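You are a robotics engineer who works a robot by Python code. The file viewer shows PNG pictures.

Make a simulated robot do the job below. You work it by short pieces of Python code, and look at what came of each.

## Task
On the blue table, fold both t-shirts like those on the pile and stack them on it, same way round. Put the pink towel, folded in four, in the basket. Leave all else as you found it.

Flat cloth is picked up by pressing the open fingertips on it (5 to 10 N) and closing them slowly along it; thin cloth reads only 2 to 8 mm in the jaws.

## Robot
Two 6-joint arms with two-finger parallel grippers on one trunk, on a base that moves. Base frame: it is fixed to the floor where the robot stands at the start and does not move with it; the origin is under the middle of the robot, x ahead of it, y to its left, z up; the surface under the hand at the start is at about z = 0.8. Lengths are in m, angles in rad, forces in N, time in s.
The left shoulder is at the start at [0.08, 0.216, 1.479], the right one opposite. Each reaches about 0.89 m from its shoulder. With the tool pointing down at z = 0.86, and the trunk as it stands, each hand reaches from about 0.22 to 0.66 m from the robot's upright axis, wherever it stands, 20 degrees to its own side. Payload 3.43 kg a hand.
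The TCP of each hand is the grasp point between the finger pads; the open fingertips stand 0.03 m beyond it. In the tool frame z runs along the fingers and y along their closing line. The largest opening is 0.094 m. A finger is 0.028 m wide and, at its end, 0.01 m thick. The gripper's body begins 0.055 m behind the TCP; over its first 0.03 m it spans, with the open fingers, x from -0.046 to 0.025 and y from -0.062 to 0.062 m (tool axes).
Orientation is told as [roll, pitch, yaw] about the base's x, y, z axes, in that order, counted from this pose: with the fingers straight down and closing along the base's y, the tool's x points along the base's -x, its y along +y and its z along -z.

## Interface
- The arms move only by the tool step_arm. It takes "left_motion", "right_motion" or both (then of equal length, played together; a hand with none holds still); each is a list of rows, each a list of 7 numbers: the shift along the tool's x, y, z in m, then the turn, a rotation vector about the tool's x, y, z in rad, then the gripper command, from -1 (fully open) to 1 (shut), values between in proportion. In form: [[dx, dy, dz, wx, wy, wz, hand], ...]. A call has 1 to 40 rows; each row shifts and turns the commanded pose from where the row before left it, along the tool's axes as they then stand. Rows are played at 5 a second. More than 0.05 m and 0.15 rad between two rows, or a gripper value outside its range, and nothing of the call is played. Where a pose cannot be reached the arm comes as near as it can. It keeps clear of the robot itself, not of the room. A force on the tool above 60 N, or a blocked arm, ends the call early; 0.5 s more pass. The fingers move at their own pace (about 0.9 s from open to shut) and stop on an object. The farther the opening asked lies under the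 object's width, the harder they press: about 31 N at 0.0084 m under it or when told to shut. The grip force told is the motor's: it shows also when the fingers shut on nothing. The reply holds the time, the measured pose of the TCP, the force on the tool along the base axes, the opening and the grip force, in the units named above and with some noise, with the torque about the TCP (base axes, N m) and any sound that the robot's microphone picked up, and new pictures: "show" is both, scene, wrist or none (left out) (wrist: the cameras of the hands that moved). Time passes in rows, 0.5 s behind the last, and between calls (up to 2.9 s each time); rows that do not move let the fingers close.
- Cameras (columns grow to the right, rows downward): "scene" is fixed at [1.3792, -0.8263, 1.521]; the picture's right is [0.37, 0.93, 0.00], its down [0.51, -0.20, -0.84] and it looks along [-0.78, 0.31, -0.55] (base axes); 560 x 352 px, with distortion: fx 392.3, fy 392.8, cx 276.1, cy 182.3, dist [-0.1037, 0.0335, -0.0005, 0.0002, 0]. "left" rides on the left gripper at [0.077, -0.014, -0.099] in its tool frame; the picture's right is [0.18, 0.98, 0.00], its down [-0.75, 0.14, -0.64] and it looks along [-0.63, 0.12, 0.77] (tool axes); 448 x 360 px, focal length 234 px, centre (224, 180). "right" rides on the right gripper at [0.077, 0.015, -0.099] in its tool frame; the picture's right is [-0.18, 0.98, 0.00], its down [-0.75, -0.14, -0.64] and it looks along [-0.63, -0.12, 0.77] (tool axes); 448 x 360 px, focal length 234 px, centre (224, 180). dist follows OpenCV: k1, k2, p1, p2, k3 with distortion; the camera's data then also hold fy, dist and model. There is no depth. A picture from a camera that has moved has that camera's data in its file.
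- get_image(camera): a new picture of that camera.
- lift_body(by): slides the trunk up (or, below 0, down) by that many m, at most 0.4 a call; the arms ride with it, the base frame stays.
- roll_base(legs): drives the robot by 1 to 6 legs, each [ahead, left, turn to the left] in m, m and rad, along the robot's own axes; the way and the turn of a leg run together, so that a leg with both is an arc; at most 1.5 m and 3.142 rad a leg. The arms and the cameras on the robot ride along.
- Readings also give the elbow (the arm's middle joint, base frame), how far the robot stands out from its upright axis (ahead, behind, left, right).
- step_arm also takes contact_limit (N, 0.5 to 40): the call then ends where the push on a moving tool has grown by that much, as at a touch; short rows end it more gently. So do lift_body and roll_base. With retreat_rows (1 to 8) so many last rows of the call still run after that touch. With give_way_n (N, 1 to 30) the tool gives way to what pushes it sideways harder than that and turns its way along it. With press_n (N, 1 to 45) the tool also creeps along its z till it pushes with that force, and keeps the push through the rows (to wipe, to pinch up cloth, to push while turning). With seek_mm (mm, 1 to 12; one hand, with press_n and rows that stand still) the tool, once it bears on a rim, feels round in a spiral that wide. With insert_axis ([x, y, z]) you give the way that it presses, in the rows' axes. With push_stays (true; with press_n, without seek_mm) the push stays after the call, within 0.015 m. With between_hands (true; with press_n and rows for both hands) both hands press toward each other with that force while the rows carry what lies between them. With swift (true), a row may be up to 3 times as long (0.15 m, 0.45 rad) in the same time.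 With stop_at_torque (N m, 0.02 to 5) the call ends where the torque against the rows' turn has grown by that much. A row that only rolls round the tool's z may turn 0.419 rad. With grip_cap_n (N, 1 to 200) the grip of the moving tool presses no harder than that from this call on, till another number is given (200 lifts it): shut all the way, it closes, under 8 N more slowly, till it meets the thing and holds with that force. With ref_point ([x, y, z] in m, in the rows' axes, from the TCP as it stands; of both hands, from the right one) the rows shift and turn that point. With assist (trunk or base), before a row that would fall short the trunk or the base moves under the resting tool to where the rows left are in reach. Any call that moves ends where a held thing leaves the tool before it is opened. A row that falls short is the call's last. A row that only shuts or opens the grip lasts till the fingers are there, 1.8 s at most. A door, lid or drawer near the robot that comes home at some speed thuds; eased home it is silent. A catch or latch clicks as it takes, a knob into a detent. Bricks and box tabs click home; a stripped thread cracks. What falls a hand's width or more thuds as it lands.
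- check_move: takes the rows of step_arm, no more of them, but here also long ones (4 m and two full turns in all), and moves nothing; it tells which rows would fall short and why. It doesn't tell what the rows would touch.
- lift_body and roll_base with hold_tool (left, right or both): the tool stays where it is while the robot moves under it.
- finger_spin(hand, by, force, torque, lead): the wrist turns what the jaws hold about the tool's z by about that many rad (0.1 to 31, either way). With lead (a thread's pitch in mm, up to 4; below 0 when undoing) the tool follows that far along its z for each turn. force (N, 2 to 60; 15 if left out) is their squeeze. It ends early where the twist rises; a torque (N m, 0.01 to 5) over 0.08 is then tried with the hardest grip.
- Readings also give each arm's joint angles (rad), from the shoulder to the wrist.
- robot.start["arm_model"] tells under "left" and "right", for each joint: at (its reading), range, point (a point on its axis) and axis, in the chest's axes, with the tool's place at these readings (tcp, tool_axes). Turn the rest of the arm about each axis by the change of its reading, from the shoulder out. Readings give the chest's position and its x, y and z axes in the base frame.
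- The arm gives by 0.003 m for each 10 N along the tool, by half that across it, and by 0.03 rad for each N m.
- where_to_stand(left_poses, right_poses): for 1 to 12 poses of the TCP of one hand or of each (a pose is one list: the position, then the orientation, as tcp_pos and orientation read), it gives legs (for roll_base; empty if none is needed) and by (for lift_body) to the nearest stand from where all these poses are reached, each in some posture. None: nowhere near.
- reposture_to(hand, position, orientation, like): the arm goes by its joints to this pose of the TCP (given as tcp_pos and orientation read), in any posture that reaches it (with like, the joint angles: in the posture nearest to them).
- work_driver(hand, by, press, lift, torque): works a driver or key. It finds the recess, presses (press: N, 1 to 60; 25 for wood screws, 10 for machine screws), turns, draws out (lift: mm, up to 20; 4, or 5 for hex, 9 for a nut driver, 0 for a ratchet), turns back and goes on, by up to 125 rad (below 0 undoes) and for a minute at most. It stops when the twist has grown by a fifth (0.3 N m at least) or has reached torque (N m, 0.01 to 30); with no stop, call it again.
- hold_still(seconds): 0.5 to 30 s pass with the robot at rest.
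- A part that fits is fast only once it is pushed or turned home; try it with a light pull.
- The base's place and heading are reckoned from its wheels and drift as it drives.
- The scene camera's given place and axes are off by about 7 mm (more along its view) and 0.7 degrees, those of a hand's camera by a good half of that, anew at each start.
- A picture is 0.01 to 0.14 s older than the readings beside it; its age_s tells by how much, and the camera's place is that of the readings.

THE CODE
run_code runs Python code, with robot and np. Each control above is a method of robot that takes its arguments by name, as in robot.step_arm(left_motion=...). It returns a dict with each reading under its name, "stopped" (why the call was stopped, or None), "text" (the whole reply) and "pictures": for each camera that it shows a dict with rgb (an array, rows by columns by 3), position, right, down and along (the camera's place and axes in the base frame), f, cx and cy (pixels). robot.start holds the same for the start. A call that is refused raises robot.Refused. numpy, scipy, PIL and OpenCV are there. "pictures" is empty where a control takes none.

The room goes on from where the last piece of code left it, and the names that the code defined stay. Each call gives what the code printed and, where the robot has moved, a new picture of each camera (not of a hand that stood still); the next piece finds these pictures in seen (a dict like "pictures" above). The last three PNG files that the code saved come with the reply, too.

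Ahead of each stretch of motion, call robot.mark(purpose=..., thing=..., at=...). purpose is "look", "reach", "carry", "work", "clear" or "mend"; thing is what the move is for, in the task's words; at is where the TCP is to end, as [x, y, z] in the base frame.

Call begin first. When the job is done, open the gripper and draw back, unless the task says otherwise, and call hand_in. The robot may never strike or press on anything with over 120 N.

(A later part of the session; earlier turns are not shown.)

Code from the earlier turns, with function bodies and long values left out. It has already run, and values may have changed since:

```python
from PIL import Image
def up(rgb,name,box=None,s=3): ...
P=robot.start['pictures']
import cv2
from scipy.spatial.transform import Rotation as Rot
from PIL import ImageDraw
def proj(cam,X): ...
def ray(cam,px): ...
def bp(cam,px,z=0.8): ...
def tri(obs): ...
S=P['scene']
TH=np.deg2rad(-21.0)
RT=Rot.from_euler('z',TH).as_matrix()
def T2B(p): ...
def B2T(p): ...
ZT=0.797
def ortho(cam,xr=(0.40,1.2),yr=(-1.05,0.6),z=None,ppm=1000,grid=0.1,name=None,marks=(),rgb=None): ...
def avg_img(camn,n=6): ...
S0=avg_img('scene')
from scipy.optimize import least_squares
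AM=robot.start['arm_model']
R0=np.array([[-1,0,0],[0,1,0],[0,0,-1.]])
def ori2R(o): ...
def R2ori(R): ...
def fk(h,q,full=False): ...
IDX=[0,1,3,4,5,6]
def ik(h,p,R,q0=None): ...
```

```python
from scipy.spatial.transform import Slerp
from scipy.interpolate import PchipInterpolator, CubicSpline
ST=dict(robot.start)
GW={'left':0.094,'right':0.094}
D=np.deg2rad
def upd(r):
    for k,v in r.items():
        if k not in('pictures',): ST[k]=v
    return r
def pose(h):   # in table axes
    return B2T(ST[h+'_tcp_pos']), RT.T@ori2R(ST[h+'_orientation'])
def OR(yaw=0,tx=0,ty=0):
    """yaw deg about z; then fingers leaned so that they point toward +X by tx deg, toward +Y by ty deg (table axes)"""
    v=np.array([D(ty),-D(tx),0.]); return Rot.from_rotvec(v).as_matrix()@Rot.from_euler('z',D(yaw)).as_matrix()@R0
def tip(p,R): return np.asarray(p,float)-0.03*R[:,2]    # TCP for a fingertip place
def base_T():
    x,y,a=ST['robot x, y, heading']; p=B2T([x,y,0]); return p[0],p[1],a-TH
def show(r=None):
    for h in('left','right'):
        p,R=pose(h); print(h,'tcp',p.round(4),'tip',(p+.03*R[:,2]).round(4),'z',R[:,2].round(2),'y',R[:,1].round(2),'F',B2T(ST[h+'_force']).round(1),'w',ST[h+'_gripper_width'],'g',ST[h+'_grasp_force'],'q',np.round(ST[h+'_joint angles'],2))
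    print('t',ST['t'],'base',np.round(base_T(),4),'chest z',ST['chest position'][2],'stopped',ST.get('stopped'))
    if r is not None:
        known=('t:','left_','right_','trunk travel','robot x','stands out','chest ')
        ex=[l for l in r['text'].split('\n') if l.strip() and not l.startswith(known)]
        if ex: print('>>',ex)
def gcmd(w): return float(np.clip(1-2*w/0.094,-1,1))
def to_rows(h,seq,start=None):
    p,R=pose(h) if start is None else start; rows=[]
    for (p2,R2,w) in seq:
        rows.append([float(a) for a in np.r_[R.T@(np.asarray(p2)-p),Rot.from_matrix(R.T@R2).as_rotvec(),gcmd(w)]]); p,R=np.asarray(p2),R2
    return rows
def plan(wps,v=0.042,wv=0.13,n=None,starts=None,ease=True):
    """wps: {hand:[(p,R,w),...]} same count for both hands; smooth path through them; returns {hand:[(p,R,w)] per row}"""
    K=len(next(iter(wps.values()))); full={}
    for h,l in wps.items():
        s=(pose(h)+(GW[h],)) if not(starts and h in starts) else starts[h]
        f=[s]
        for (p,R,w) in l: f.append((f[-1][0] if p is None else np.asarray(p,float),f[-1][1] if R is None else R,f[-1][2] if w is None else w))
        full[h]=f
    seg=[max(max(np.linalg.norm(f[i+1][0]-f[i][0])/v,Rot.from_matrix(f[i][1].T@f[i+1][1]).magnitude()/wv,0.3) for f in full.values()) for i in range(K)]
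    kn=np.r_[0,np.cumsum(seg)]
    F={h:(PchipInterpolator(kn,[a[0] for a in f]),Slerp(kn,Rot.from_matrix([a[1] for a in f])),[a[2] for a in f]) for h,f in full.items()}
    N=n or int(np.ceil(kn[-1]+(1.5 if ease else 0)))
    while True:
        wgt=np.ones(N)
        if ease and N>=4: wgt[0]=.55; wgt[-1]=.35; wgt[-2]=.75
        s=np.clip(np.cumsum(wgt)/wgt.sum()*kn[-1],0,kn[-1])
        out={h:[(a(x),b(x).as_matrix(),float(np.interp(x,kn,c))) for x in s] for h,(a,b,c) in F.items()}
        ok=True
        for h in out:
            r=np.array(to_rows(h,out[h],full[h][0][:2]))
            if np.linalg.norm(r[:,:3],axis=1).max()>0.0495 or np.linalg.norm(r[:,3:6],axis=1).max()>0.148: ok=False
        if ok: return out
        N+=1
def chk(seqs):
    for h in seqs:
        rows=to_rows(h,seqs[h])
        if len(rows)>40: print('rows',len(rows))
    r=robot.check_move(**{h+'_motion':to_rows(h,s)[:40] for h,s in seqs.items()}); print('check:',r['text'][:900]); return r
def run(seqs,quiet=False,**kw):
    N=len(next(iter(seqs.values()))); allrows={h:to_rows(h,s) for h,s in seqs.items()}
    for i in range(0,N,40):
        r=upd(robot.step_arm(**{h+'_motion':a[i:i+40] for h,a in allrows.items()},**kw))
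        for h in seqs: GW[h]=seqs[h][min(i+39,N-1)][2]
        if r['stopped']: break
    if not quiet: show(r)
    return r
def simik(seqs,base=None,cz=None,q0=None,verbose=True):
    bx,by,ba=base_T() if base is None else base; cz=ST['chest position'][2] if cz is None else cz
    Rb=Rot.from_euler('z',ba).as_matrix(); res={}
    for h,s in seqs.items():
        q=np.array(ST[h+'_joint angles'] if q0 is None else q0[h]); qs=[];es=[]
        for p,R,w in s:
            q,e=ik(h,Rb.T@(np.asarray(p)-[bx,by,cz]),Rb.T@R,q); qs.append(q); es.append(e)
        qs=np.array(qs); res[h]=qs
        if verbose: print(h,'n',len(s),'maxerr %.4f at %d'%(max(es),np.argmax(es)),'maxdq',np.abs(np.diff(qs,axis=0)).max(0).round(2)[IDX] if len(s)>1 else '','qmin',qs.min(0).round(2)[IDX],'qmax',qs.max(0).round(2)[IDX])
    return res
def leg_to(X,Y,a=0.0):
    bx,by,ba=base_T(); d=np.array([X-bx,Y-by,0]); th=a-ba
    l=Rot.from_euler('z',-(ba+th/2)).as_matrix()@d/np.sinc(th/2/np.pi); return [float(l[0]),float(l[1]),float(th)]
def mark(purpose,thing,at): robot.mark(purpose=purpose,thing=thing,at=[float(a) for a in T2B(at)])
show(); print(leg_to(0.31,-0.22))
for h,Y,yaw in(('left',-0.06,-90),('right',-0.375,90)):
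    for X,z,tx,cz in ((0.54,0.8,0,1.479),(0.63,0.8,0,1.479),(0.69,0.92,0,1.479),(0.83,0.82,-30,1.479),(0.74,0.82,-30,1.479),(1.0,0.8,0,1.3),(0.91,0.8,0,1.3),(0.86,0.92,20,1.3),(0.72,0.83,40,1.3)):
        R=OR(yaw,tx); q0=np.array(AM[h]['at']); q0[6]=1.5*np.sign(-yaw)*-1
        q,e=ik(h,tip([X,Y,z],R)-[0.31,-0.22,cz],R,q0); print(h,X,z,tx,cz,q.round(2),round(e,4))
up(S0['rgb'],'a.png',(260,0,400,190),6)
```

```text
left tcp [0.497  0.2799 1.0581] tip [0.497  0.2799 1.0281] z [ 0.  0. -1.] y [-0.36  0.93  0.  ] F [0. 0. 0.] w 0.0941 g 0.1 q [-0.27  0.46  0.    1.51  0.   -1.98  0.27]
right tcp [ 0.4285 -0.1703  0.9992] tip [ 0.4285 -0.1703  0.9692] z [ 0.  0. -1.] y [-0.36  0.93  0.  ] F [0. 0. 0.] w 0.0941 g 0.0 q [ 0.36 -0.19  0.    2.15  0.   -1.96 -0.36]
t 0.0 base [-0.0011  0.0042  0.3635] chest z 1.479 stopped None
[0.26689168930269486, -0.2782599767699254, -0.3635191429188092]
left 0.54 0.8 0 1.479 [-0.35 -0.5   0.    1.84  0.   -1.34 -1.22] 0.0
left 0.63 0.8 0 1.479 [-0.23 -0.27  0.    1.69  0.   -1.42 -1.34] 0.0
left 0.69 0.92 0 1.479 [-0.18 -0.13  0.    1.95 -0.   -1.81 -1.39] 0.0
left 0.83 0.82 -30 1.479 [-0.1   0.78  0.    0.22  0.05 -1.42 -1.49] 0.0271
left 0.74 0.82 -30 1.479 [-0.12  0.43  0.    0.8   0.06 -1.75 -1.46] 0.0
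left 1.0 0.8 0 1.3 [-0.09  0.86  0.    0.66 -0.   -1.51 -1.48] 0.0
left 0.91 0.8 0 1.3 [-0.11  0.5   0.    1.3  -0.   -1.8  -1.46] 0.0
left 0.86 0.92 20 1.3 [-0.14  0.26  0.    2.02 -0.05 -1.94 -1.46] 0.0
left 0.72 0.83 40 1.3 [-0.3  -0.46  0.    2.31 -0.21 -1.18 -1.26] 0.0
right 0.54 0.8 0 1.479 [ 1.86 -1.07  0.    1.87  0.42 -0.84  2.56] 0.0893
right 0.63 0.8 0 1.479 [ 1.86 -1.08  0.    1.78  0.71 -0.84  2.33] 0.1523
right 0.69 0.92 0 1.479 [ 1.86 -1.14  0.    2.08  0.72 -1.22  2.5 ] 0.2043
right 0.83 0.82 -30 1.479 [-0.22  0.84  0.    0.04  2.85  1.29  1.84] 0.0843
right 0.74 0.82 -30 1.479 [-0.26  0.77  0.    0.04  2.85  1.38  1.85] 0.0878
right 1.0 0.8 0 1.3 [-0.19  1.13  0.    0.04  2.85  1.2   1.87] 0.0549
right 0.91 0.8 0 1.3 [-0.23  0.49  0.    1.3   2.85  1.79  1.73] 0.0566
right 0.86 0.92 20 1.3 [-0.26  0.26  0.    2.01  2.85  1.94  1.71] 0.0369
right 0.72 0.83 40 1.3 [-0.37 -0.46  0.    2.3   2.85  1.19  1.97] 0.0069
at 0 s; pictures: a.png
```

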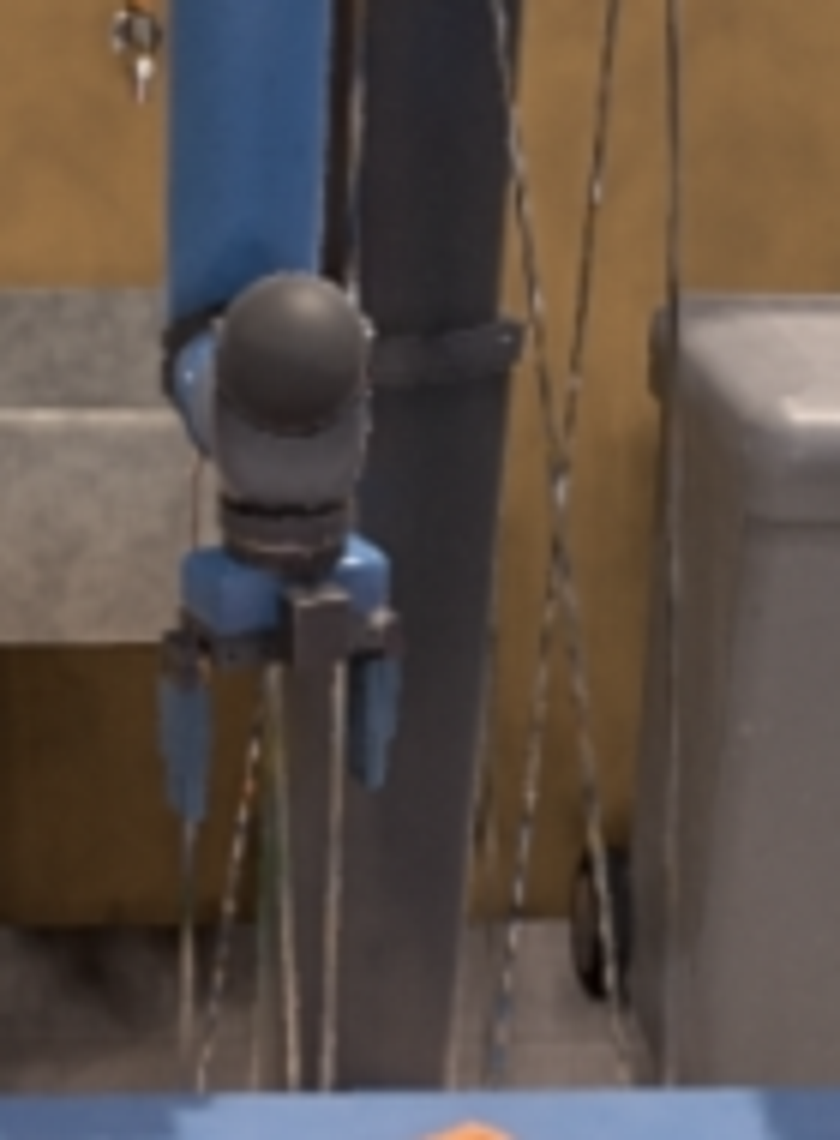

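```python
def hit_y(px,y):
    d=ray(S0,px); t=(y-S0['position'][1])/d[1]; return S0['position']+t*d
for b in (0.08,0.1,0.12,0.14,0.16,0.18,0.2):
    print(b,'A',hit_y((372.5,100),b).round(3),'B',hit_y((316.3,125),-b).round(3),'D',hit_y((341.5,140),b).round(3),'C',hit_y((291.5,160),-b).round(3))
q0=np.array(AM['right']['at']); 
for X,z,tx,cz in ((0.54,0.8,0,1.479),(0.63,0.8,0,1.479),(0.69,0.92,0,1.479),(0.74,0.82,-30,1.479),(0.91,0.8,0,1.3)):
    q0[6]=-1.5; R=OR(90,tx); q,e=ik('right',tip([X,-0.375,z],R)-[0.28,-0.22,cz],R,q0); print(X,q.round(2),round(e,4))
```

```text
0.08 A [0.147 0.08  0.944] B [-0.017 -0.08   0.79 ] D [-0.054  0.08   0.669] C [-0.272 -0.08   0.476]
0.1 A [0.12  0.1   0.932] B [ 0.02 -0.1   0.81] D [-0.086  0.1    0.65 ] C [-0.228 -0.1    0.504]
0.12 A [0.093 0.12  0.919] B [ 0.058 -0.12   0.829] D [-0.117  0.12   0.632] C [-0.184 -0.12   0.532]
0.14 A [0.066 0.14  0.906] B [ 0.095 -0.14   0.849] D [-0.149  0.14   0.613] C [-0.14 -0.14  0.56]
0.16 A [0.038 0.16  0.893] B [ 0.133 -0.16   0.869] D [-0.18   0.16   0.594] C [-0.095 -0.16   0.588]
0.18 A [0.011 0.18  0.881] B [ 0.17  -0.18   0.888] D [-0.212  0.18   0.575] C [-0.051 -0.18   0.616]
0.2 A [-0.016  0.2    0.868] B [ 0.207 -0.2    0.908] D [-0.244  0.2    0.556] C [-0.007 -0.2    0.644]
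0.54 [-0.32 -0.42  0.    1.79  0.   -1.37 -1.25] 0.0
0.63 [-0.22 -0.19  0.    1.62  0.   -1.43 -1.35] 0.0
0.69 [-0.18 -0.05  0.    1.86  0.   -1.81 -1.39] 0.0
0.74 [-0.12  0.6   0.    0.49  0.06 -1.62 -1.46] 0.0
0.91 [-0.11  0.6   0.    1.13  0.   -1.73 -1.46] 0.0
at 0 s; pictures: none, as the robot has not moved
```

```python
mark('reach','orange t-shirt',[0.864,-0.137,1.058])
r=upd(robot.roll_base(legs=[leg_to(0.30,-0.22)])); show(r)
def snap(hands=('left','right'),n=3):
    global C
    C={c:avg_img(c,n if c=='scene' else 2) for c in ('scene',)+tuple(hands)}
    return C
snap()
ortho(C['right'],name='a.png',xr=(0.4,1.2),yr=(-1.05,0.0))
ortho(C['left'],name='b.png',xr=(0.4,1.2),yr=(-0.6,0.5))
up(C['right']['rgb'],'c.png')
```

```text
left tcp [ 0.8677 -0.1503  1.0578] tip [ 0.8677 -0.1503  1.0278] z [ 0.  0. -1.] y [0.02 1.   0.  ] F [ 0.8  0.3 -2.2] w 0.0941 g 0.0 q [-0.27  0.46  0.    1.51  0.   -1.98  0.27]
right tcp [ 0.633  -0.5404  0.9988] tip [ 0.633  -0.5404  0.9688] z [ 0.  0. -1.] y [0.03 1.   0.  ] F [-0.2 -0.4  0.3] w 0.0941 g 0.1 q [ 0.36 -0.19  0.    2.15  0.   -1.96 -0.36]
t 3.4 base [ 0.3017 -0.2231 -0.0255] chest z 1.479 stopped None
at 3 s; pictures: scene, right, left, a.png, b.png, c.png
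```

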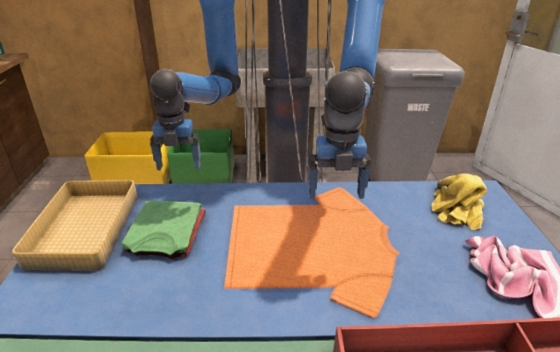

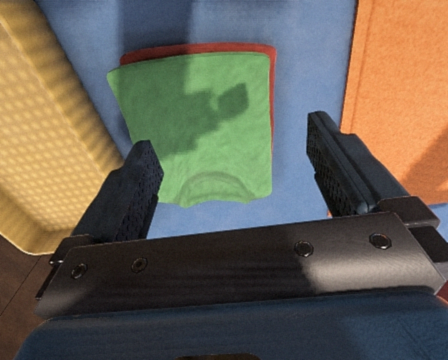

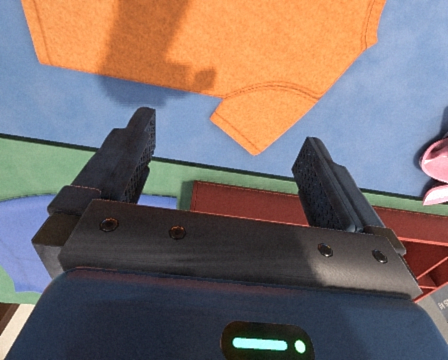

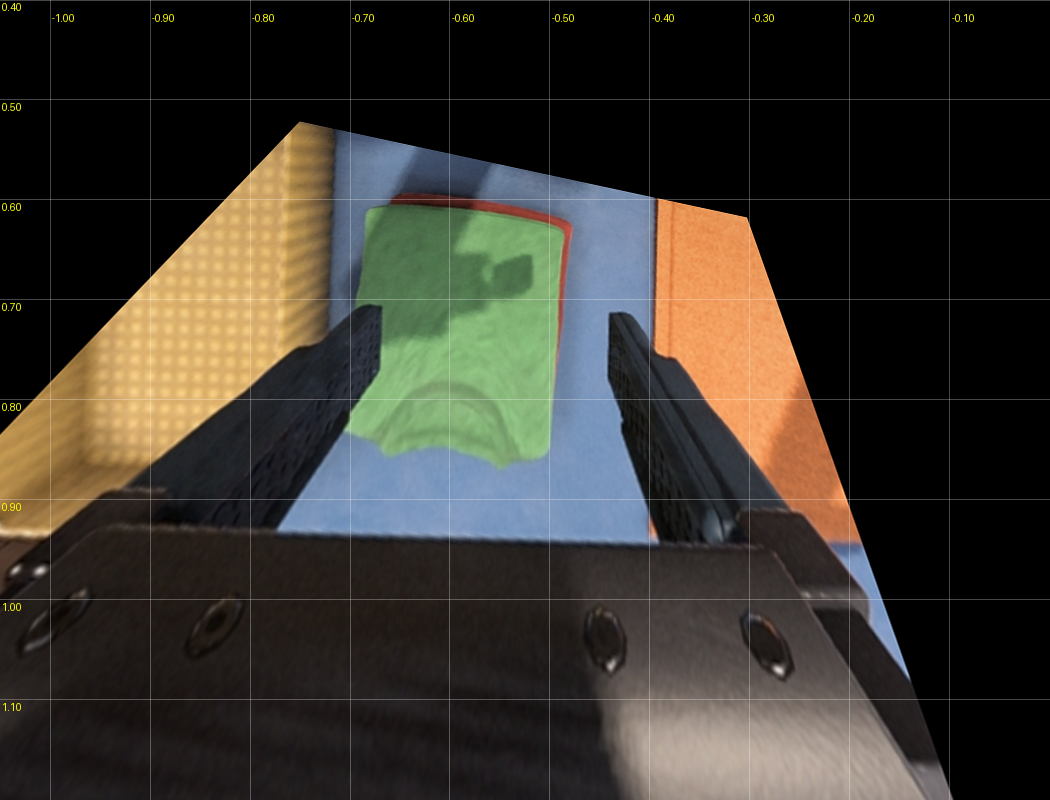

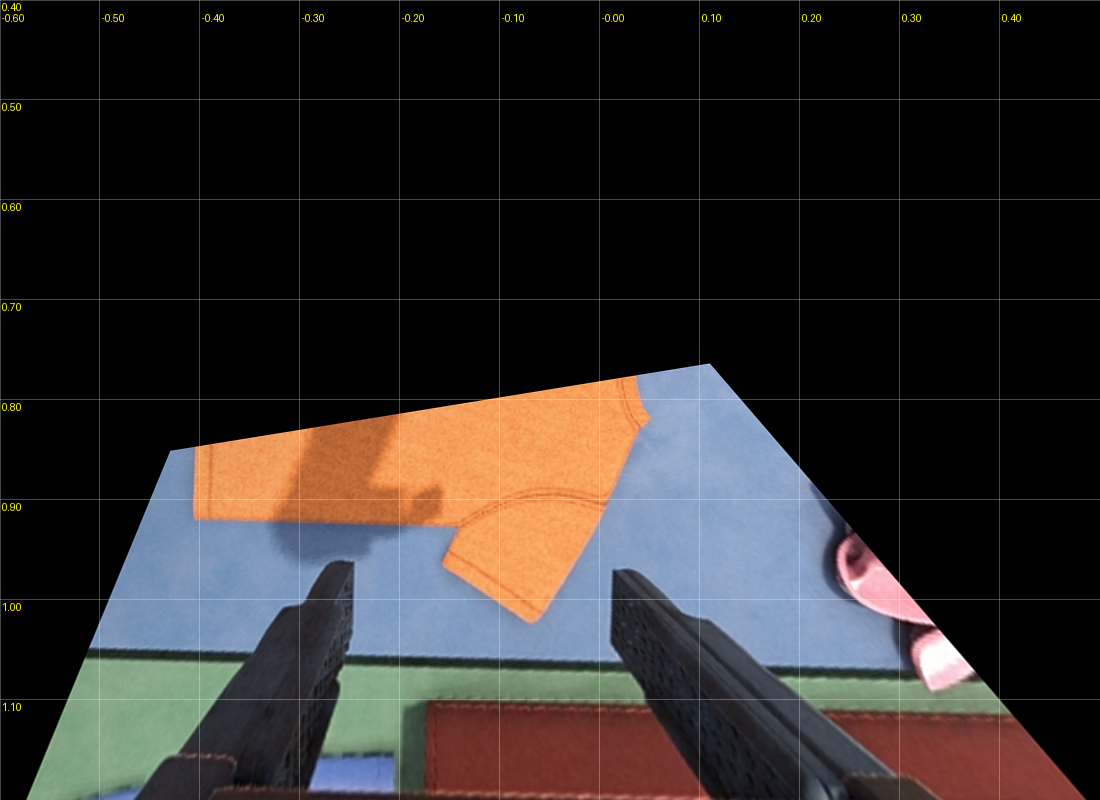

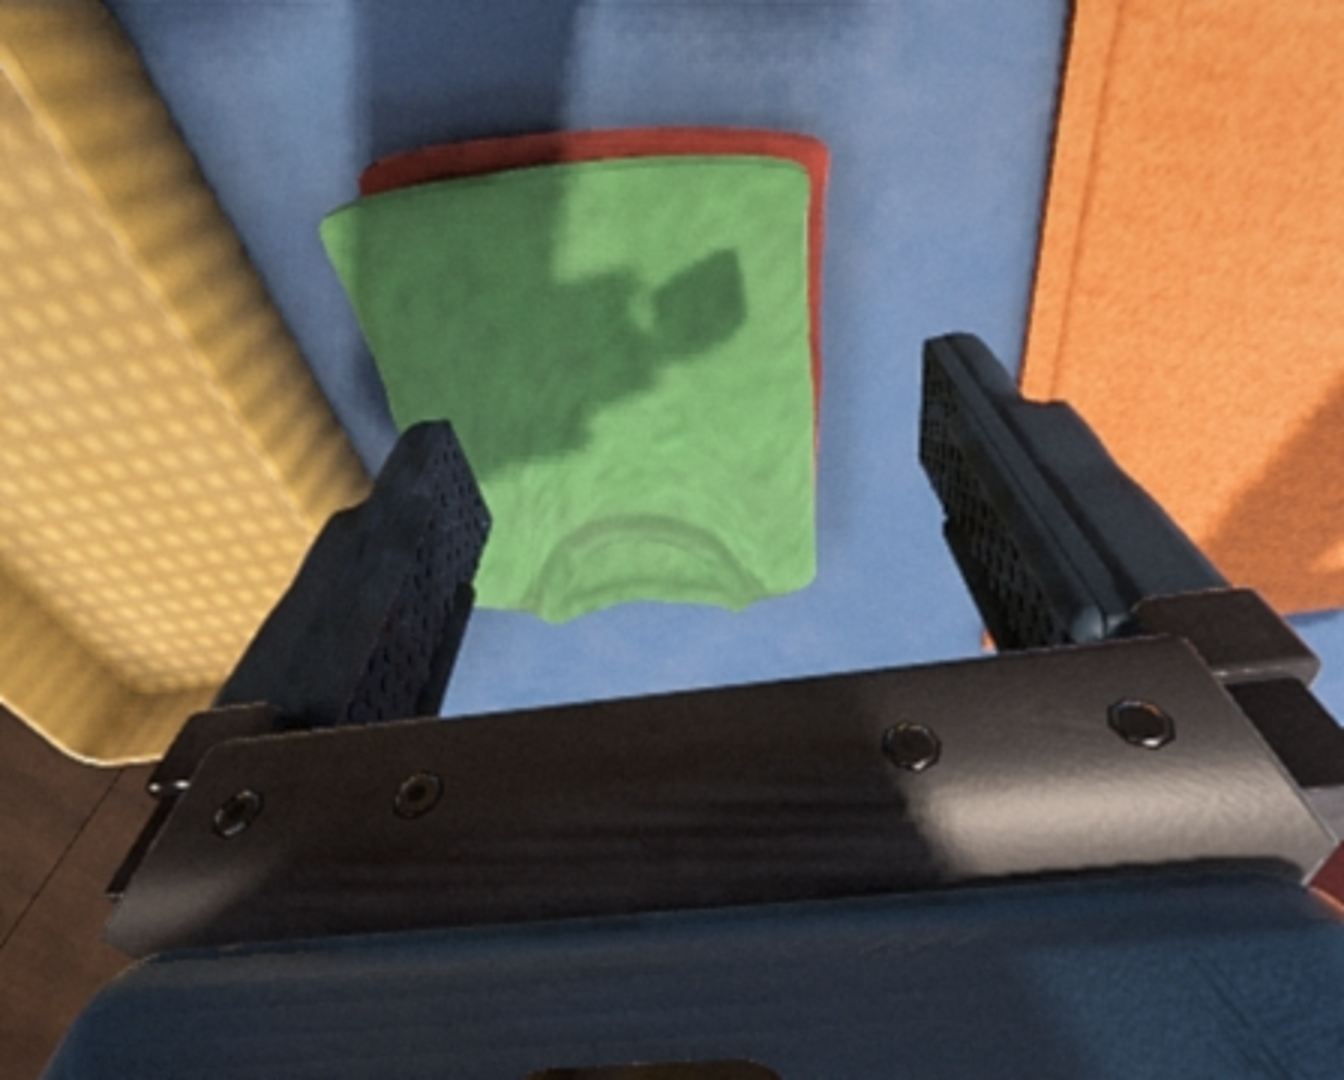

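```python
C1=dict(C); ST1=dict(ST)
def corr(cam,x):   # x: shift and turn in the camera's own axes
    M=np.stack([cam['right'],cam['down'],cam['along']],1); c=dict(cam)
    c['position']=cam['position']+M@x[:3]; M=M@Rot.from_rotvec(x[3:6]).as_matrix()
    c['right'],c['down'],c['along']=M[:,0],M[:,1],M[:,2]; return c
def edgefit(rgb,a,b,chan,hw=4,trim=0.12):
    """sub-pixel line between two rough pixel points, returns edge points"""
    im=np.asarray(rgb,np.float32); f=im@np.array(chan,np.float32); a=np.array(a,float); b=np.array(b,float)
    L=np.linalg.norm(b-a); t=(b-a)/L; nn=np.array([-t[1],t[0]]); out=[]
    ss=np.arange(-hw,hw+.01,.25)
    for s in np.linspace(trim,1-trim,max(4,int(L/3))):
        pts=(a+s*(b-a))[None]+ss[:,None]*nn
        v=cv2.remap(f,(pts[:,0]-.5).astype(np.float32)[None],(pts[:,1]-.5).astype(np.float32)[None],cv2.INTER_LINEAR)[0]
        g=np.abs(np.gradient(v))**2; out.append(a+s*(b-a)+nn*(g@ss/g.sum()))
    return np.array(out)
up(S0['rgb'],'a.png',(215,175,415,325),7)
up(C1['left']['rgb'],'b.png',(0,0,448,210),3.5)
for n,a,b in (('g near -Y',(146.5,201),(107.3,75)),('g near +Y',(200.6,203.5),(268,55)),('g far +Y',(187.9,246.9),(271,193)),('neck -Y',(132.8,252.8),(184.3,207.7)),('neck +Y',(170.8,255),(247.3,203))):
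    X,e=tri([(S0,a),(C1['right'],b)]); print(n,B2T(X).round(3),np.round(e,4))
```

```text
g near -Y [ 0.606 -0.669  0.816] [0.0028 0.0028]
g near +Y [ 0.625 -0.492  0.818] [0.0019 0.0019]
g far +Y [ 0.824 -0.501  0.823] [0.0034 0.0034]
neck -Y [ 0.834 -0.649  0.815] [0.0061 0.0061]
neck +Y [ 0.846 -0.543  0.816] [0.0032 0.0032]
at 3 s; pictures: a.png, b.png
```

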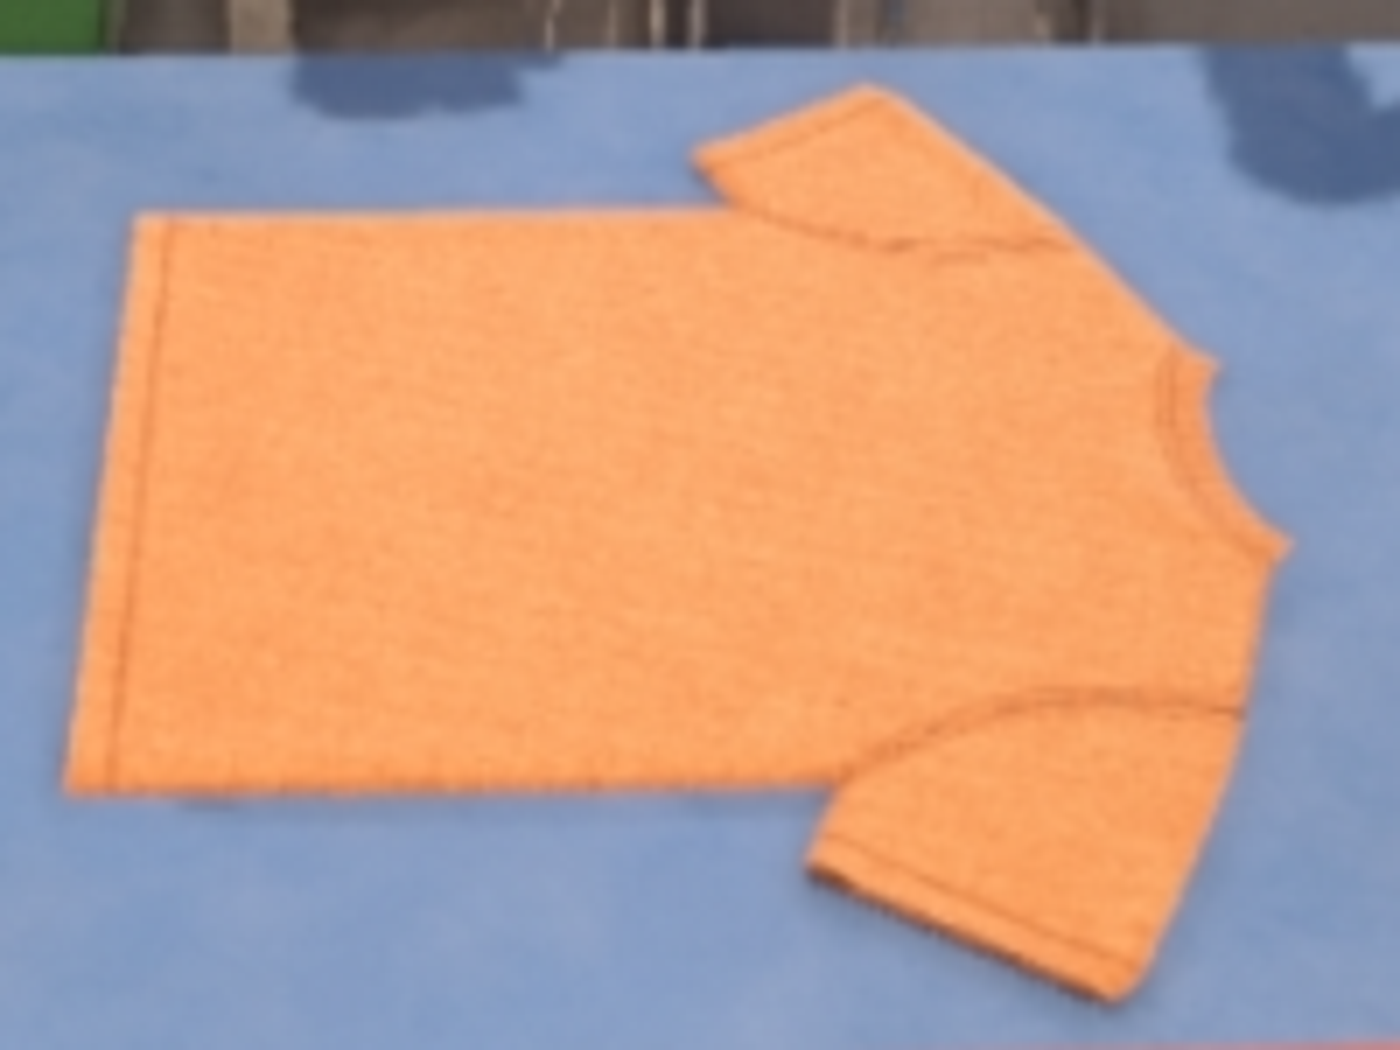

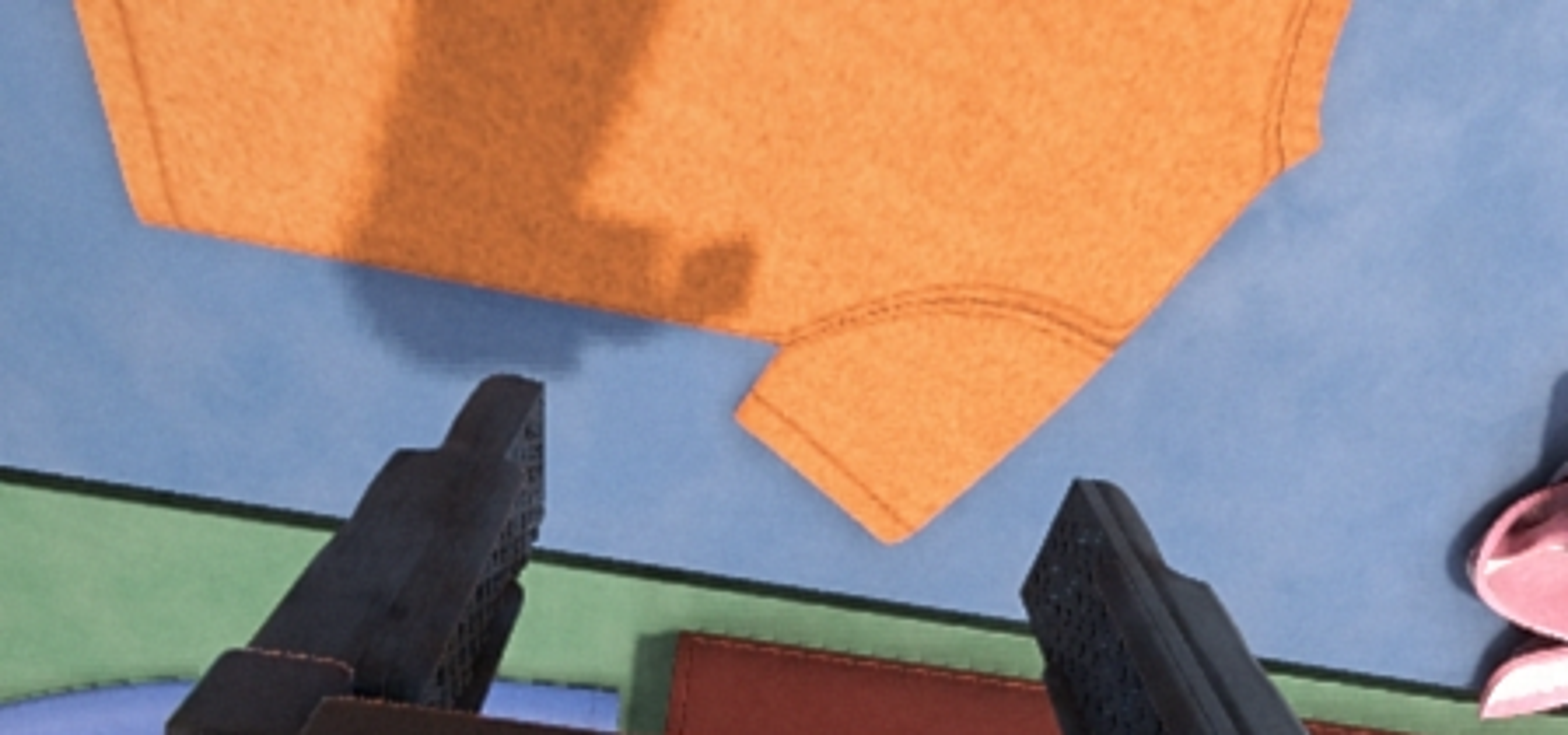

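```python
RL,RR=OR(-90),OR(90)
sq=plan({'left':[(tip([0.66,-0.09,0.95],RL),OR(-60),0.05),(tip([0.545,-0.065,0.85],RL),RL,0.034)],
         'right':[(tip([0.63,-0.42,0.92],RR),OR(60),0.05),(tip([0.632,-0.375,0.85],RR),RR,0.034)]})
simik(sq); chk(sq)
mark('reach','orange t-shirt near sleeve and hem',[0.545,-0.065,0.88])
run(sq)
snap(); C2=dict(C)
up(C['left']['rgb'],'a.png'); up(C['right']['rgb'],'b.png')
```

```text
left n 14 maxerr 0.0093 at 3 maxdq [0.01 0.09 0.1  0.   0.11 0.12] qmin [-0.31 -0.52  1.57 -0.   -2.   -1.23] qmax [-0.25  0.43  2.1   0.   -1.5   0.19]
right n 14 maxerr 0.0000 at 11 maxdq [0.06 0.02 0.07 0.   0.06 0.09] qmin [-0.28 -0.28  1.83 -0.   -1.96 -1.32] qmax [ 0.31 -0.2   2.17  0.   -1.58 -0.38]
check: left hand would fall short: row 2, 3 (row 2: joint 5 at its end (1 is at the shoulder); short by 0.008 m and 0.035 rad; another posture of the arm reaches the last pose; with assist the robot looks for a place from which the rows are in reach)
left tcp [ 0.8399 -0.1402  1.0538] tip [ 0.84   -0.1402  1.0238] z [ 0. -0. -1.] y [0.17 0.98 0.  ] F [ 1.9 -0.4 -1.6] w 0.0861 g 0.1 q [-0.26  0.38  0.    1.63  0.   -2.01  0.11]
right tcp [ 0.6314 -0.5149  0.9968] tip [ 0.6313 -0.5149  0.9668] z [-0. -0. -1.] y [-0.16  0.99 -0.  ] F [ 0.8 -0.7 -0.2] w 0.0861 g 0.1 q [ 0.27 -0.22  0.    2.17 -0.   -1.96 -0.46]
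t 4.7 base [ 0.3017 -0.223  -0.0255] chest z 1.479 stopped None
>> ['left hand out of reach, approached as far as the arm can: row 2 (row 2: joint 5 at its end (1 is at the shoulder); short by 0.008 m and 0.035 rad)', "left joints allow a turn about the tool's z of: [2.967, -2.793]", "right joints allow a turn about the tool's z of: [3.316, -2.443]"]
at 5 s; pictures: scene, right, left, a.png, b.png
```

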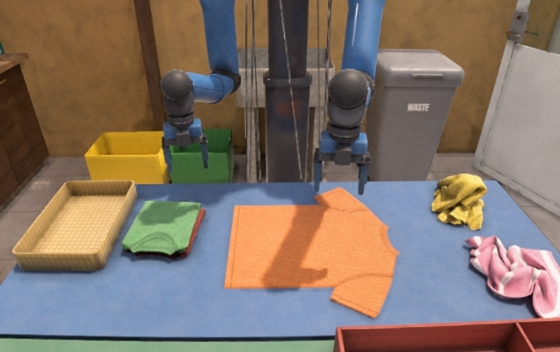

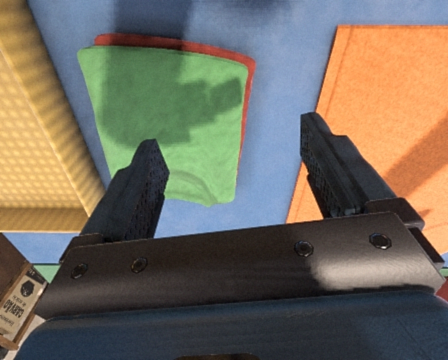

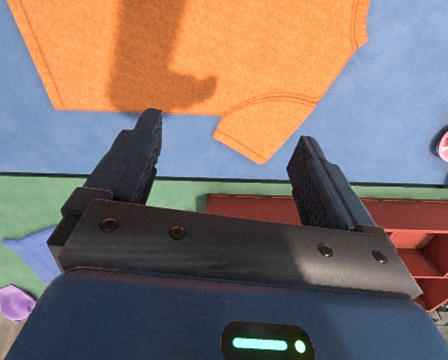

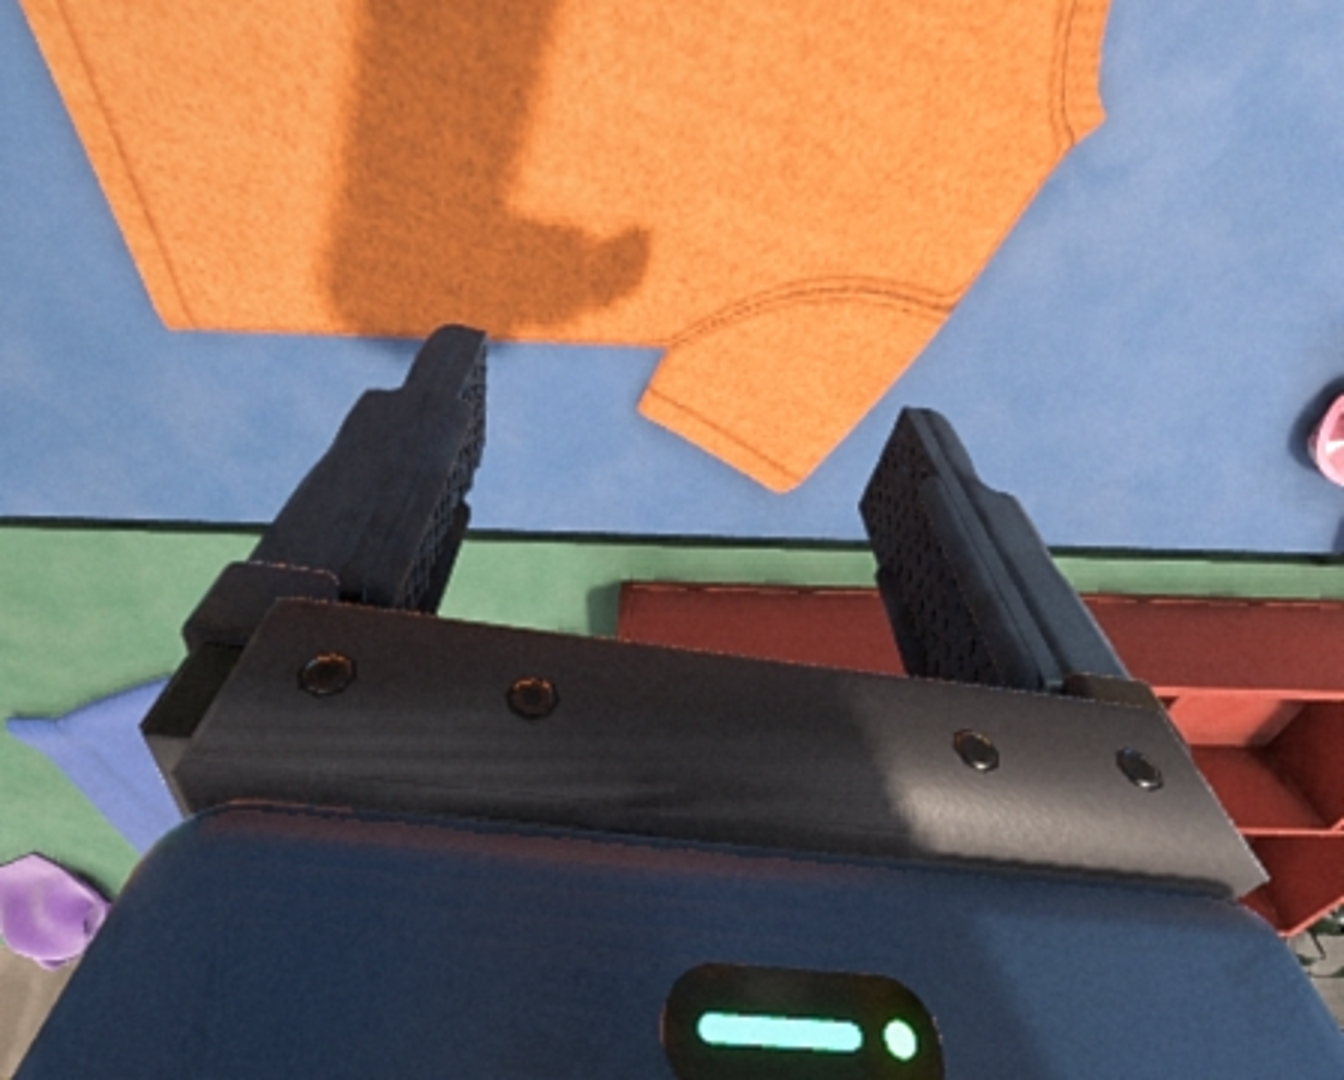

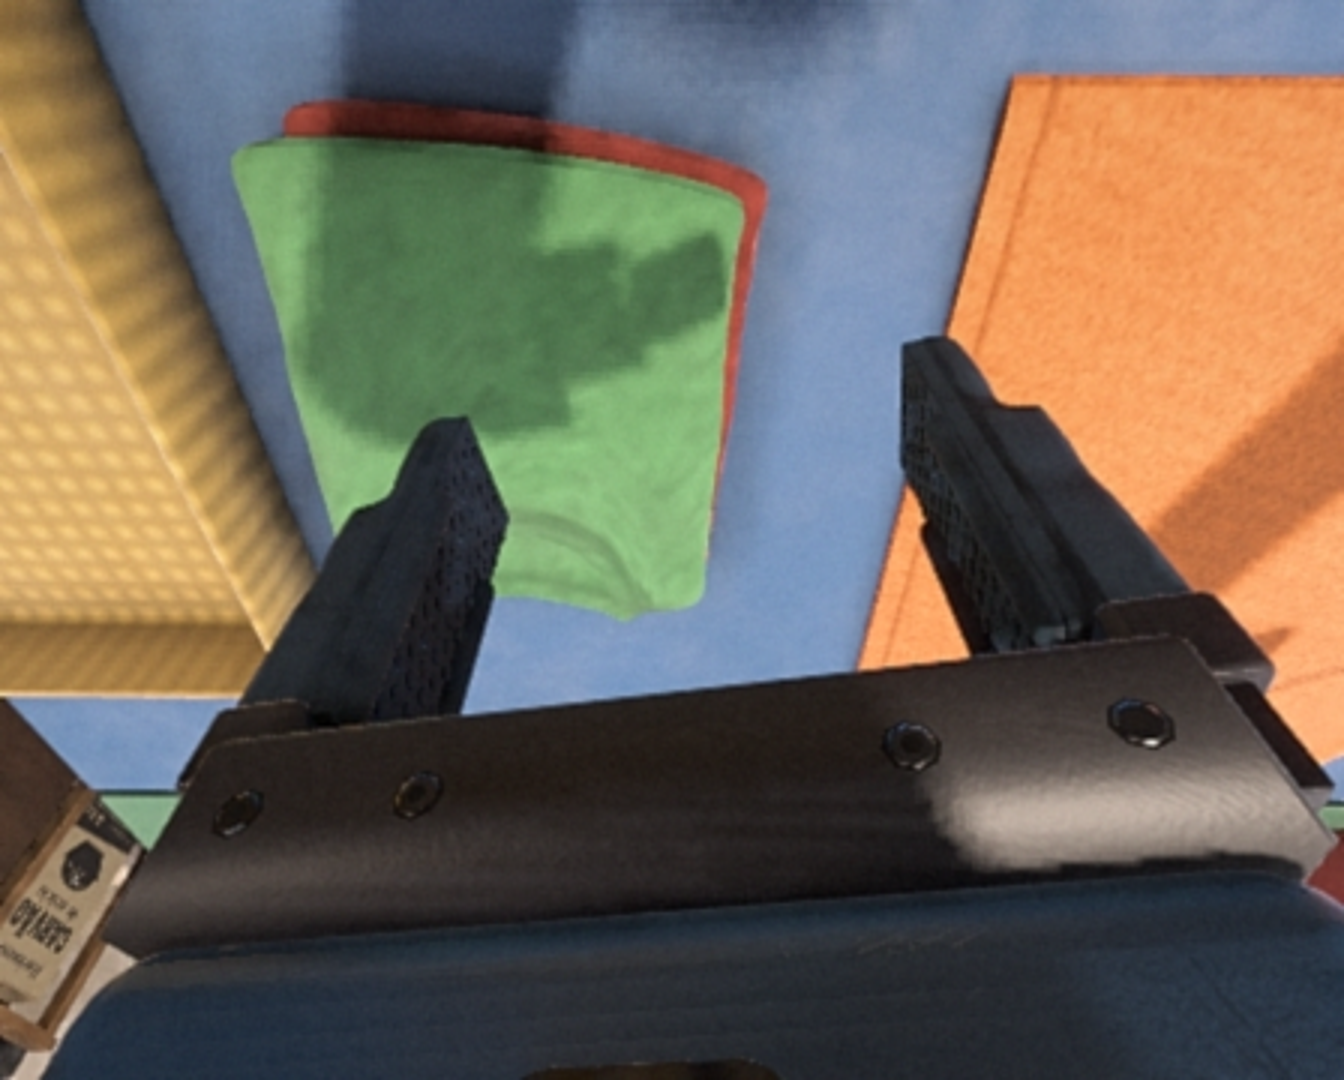

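```python
def feasible(seqs,verbose=True):
    r=robot.check_move(**{h+'_motion':to_rows(h,s)[:40] for h,s in seqs.items()})
    bad='fall short' in r['text'] or 'short by' in r['text']
    if bad and verbose: print('check:',r['text'][:700])
    return not bad
class Short(Exception): pass
def go(wps,v=0.042,wv=0.13,n=None,ease=True,quiet=False,**kw):
    sq=plan(wps,v,wv,n,ease=ease)
    if not feasible(sq): simik(sq); raise Short()
    return run(sq,quiet=quiet,**kw)
mark('reach','orange t-shirt near sleeve and hem',[0.545,-0.065,0.88])
go({'left':[(tip([0.70,-0.10,0.935],RL),OR(-50),0.055),(tip([0.545,-0.065,0.85],RL),RL,0.034)],
    'right':[(tip([0.63,-0.43,0.92],RR),OR(50),0.055),(tip([0.632,-0.375,0.85],RR),RR,0.034)]})
snap(); C3=dict(C)
up(C['left']['rgb'],'a.png'); up(C['right']['rgb'],'b.png')
```

```text
left tcp [ 0.5449 -0.0651  0.8801] tip [ 0.545  -0.0653  0.8501] z [ 0. -0. -1.] y [1. 0. 0.] F [ 2.3 -0.7 -3. ] w 0.0353 g 0.1 q [-0.33 -0.51  0.    2.01  0.   -1.5  -1.21]
right tcp [ 0.6315 -0.3749  0.8802] tip [ 0.6316 -0.375   0.8502] z [ 0. -0. -1.] y [-1.   -0.01 -0.  ] F [-1.5 -0.6  0.8] w 0.035 g 0.0 q [-0.26 -0.26  0.    1.84 -0.   -1.58 -1.34]
t 7.7 base [ 0.3016 -0.2229 -0.0255] chest z 1.479 stopped None
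>> ["left joints allow a turn about the tool's z of: [1.745, -4.189]", "right joints allow a turn about the tool's z of: [4.189, -1.571]"]
at 8 s; pictures: scene, right, left, a.png, b.png
```

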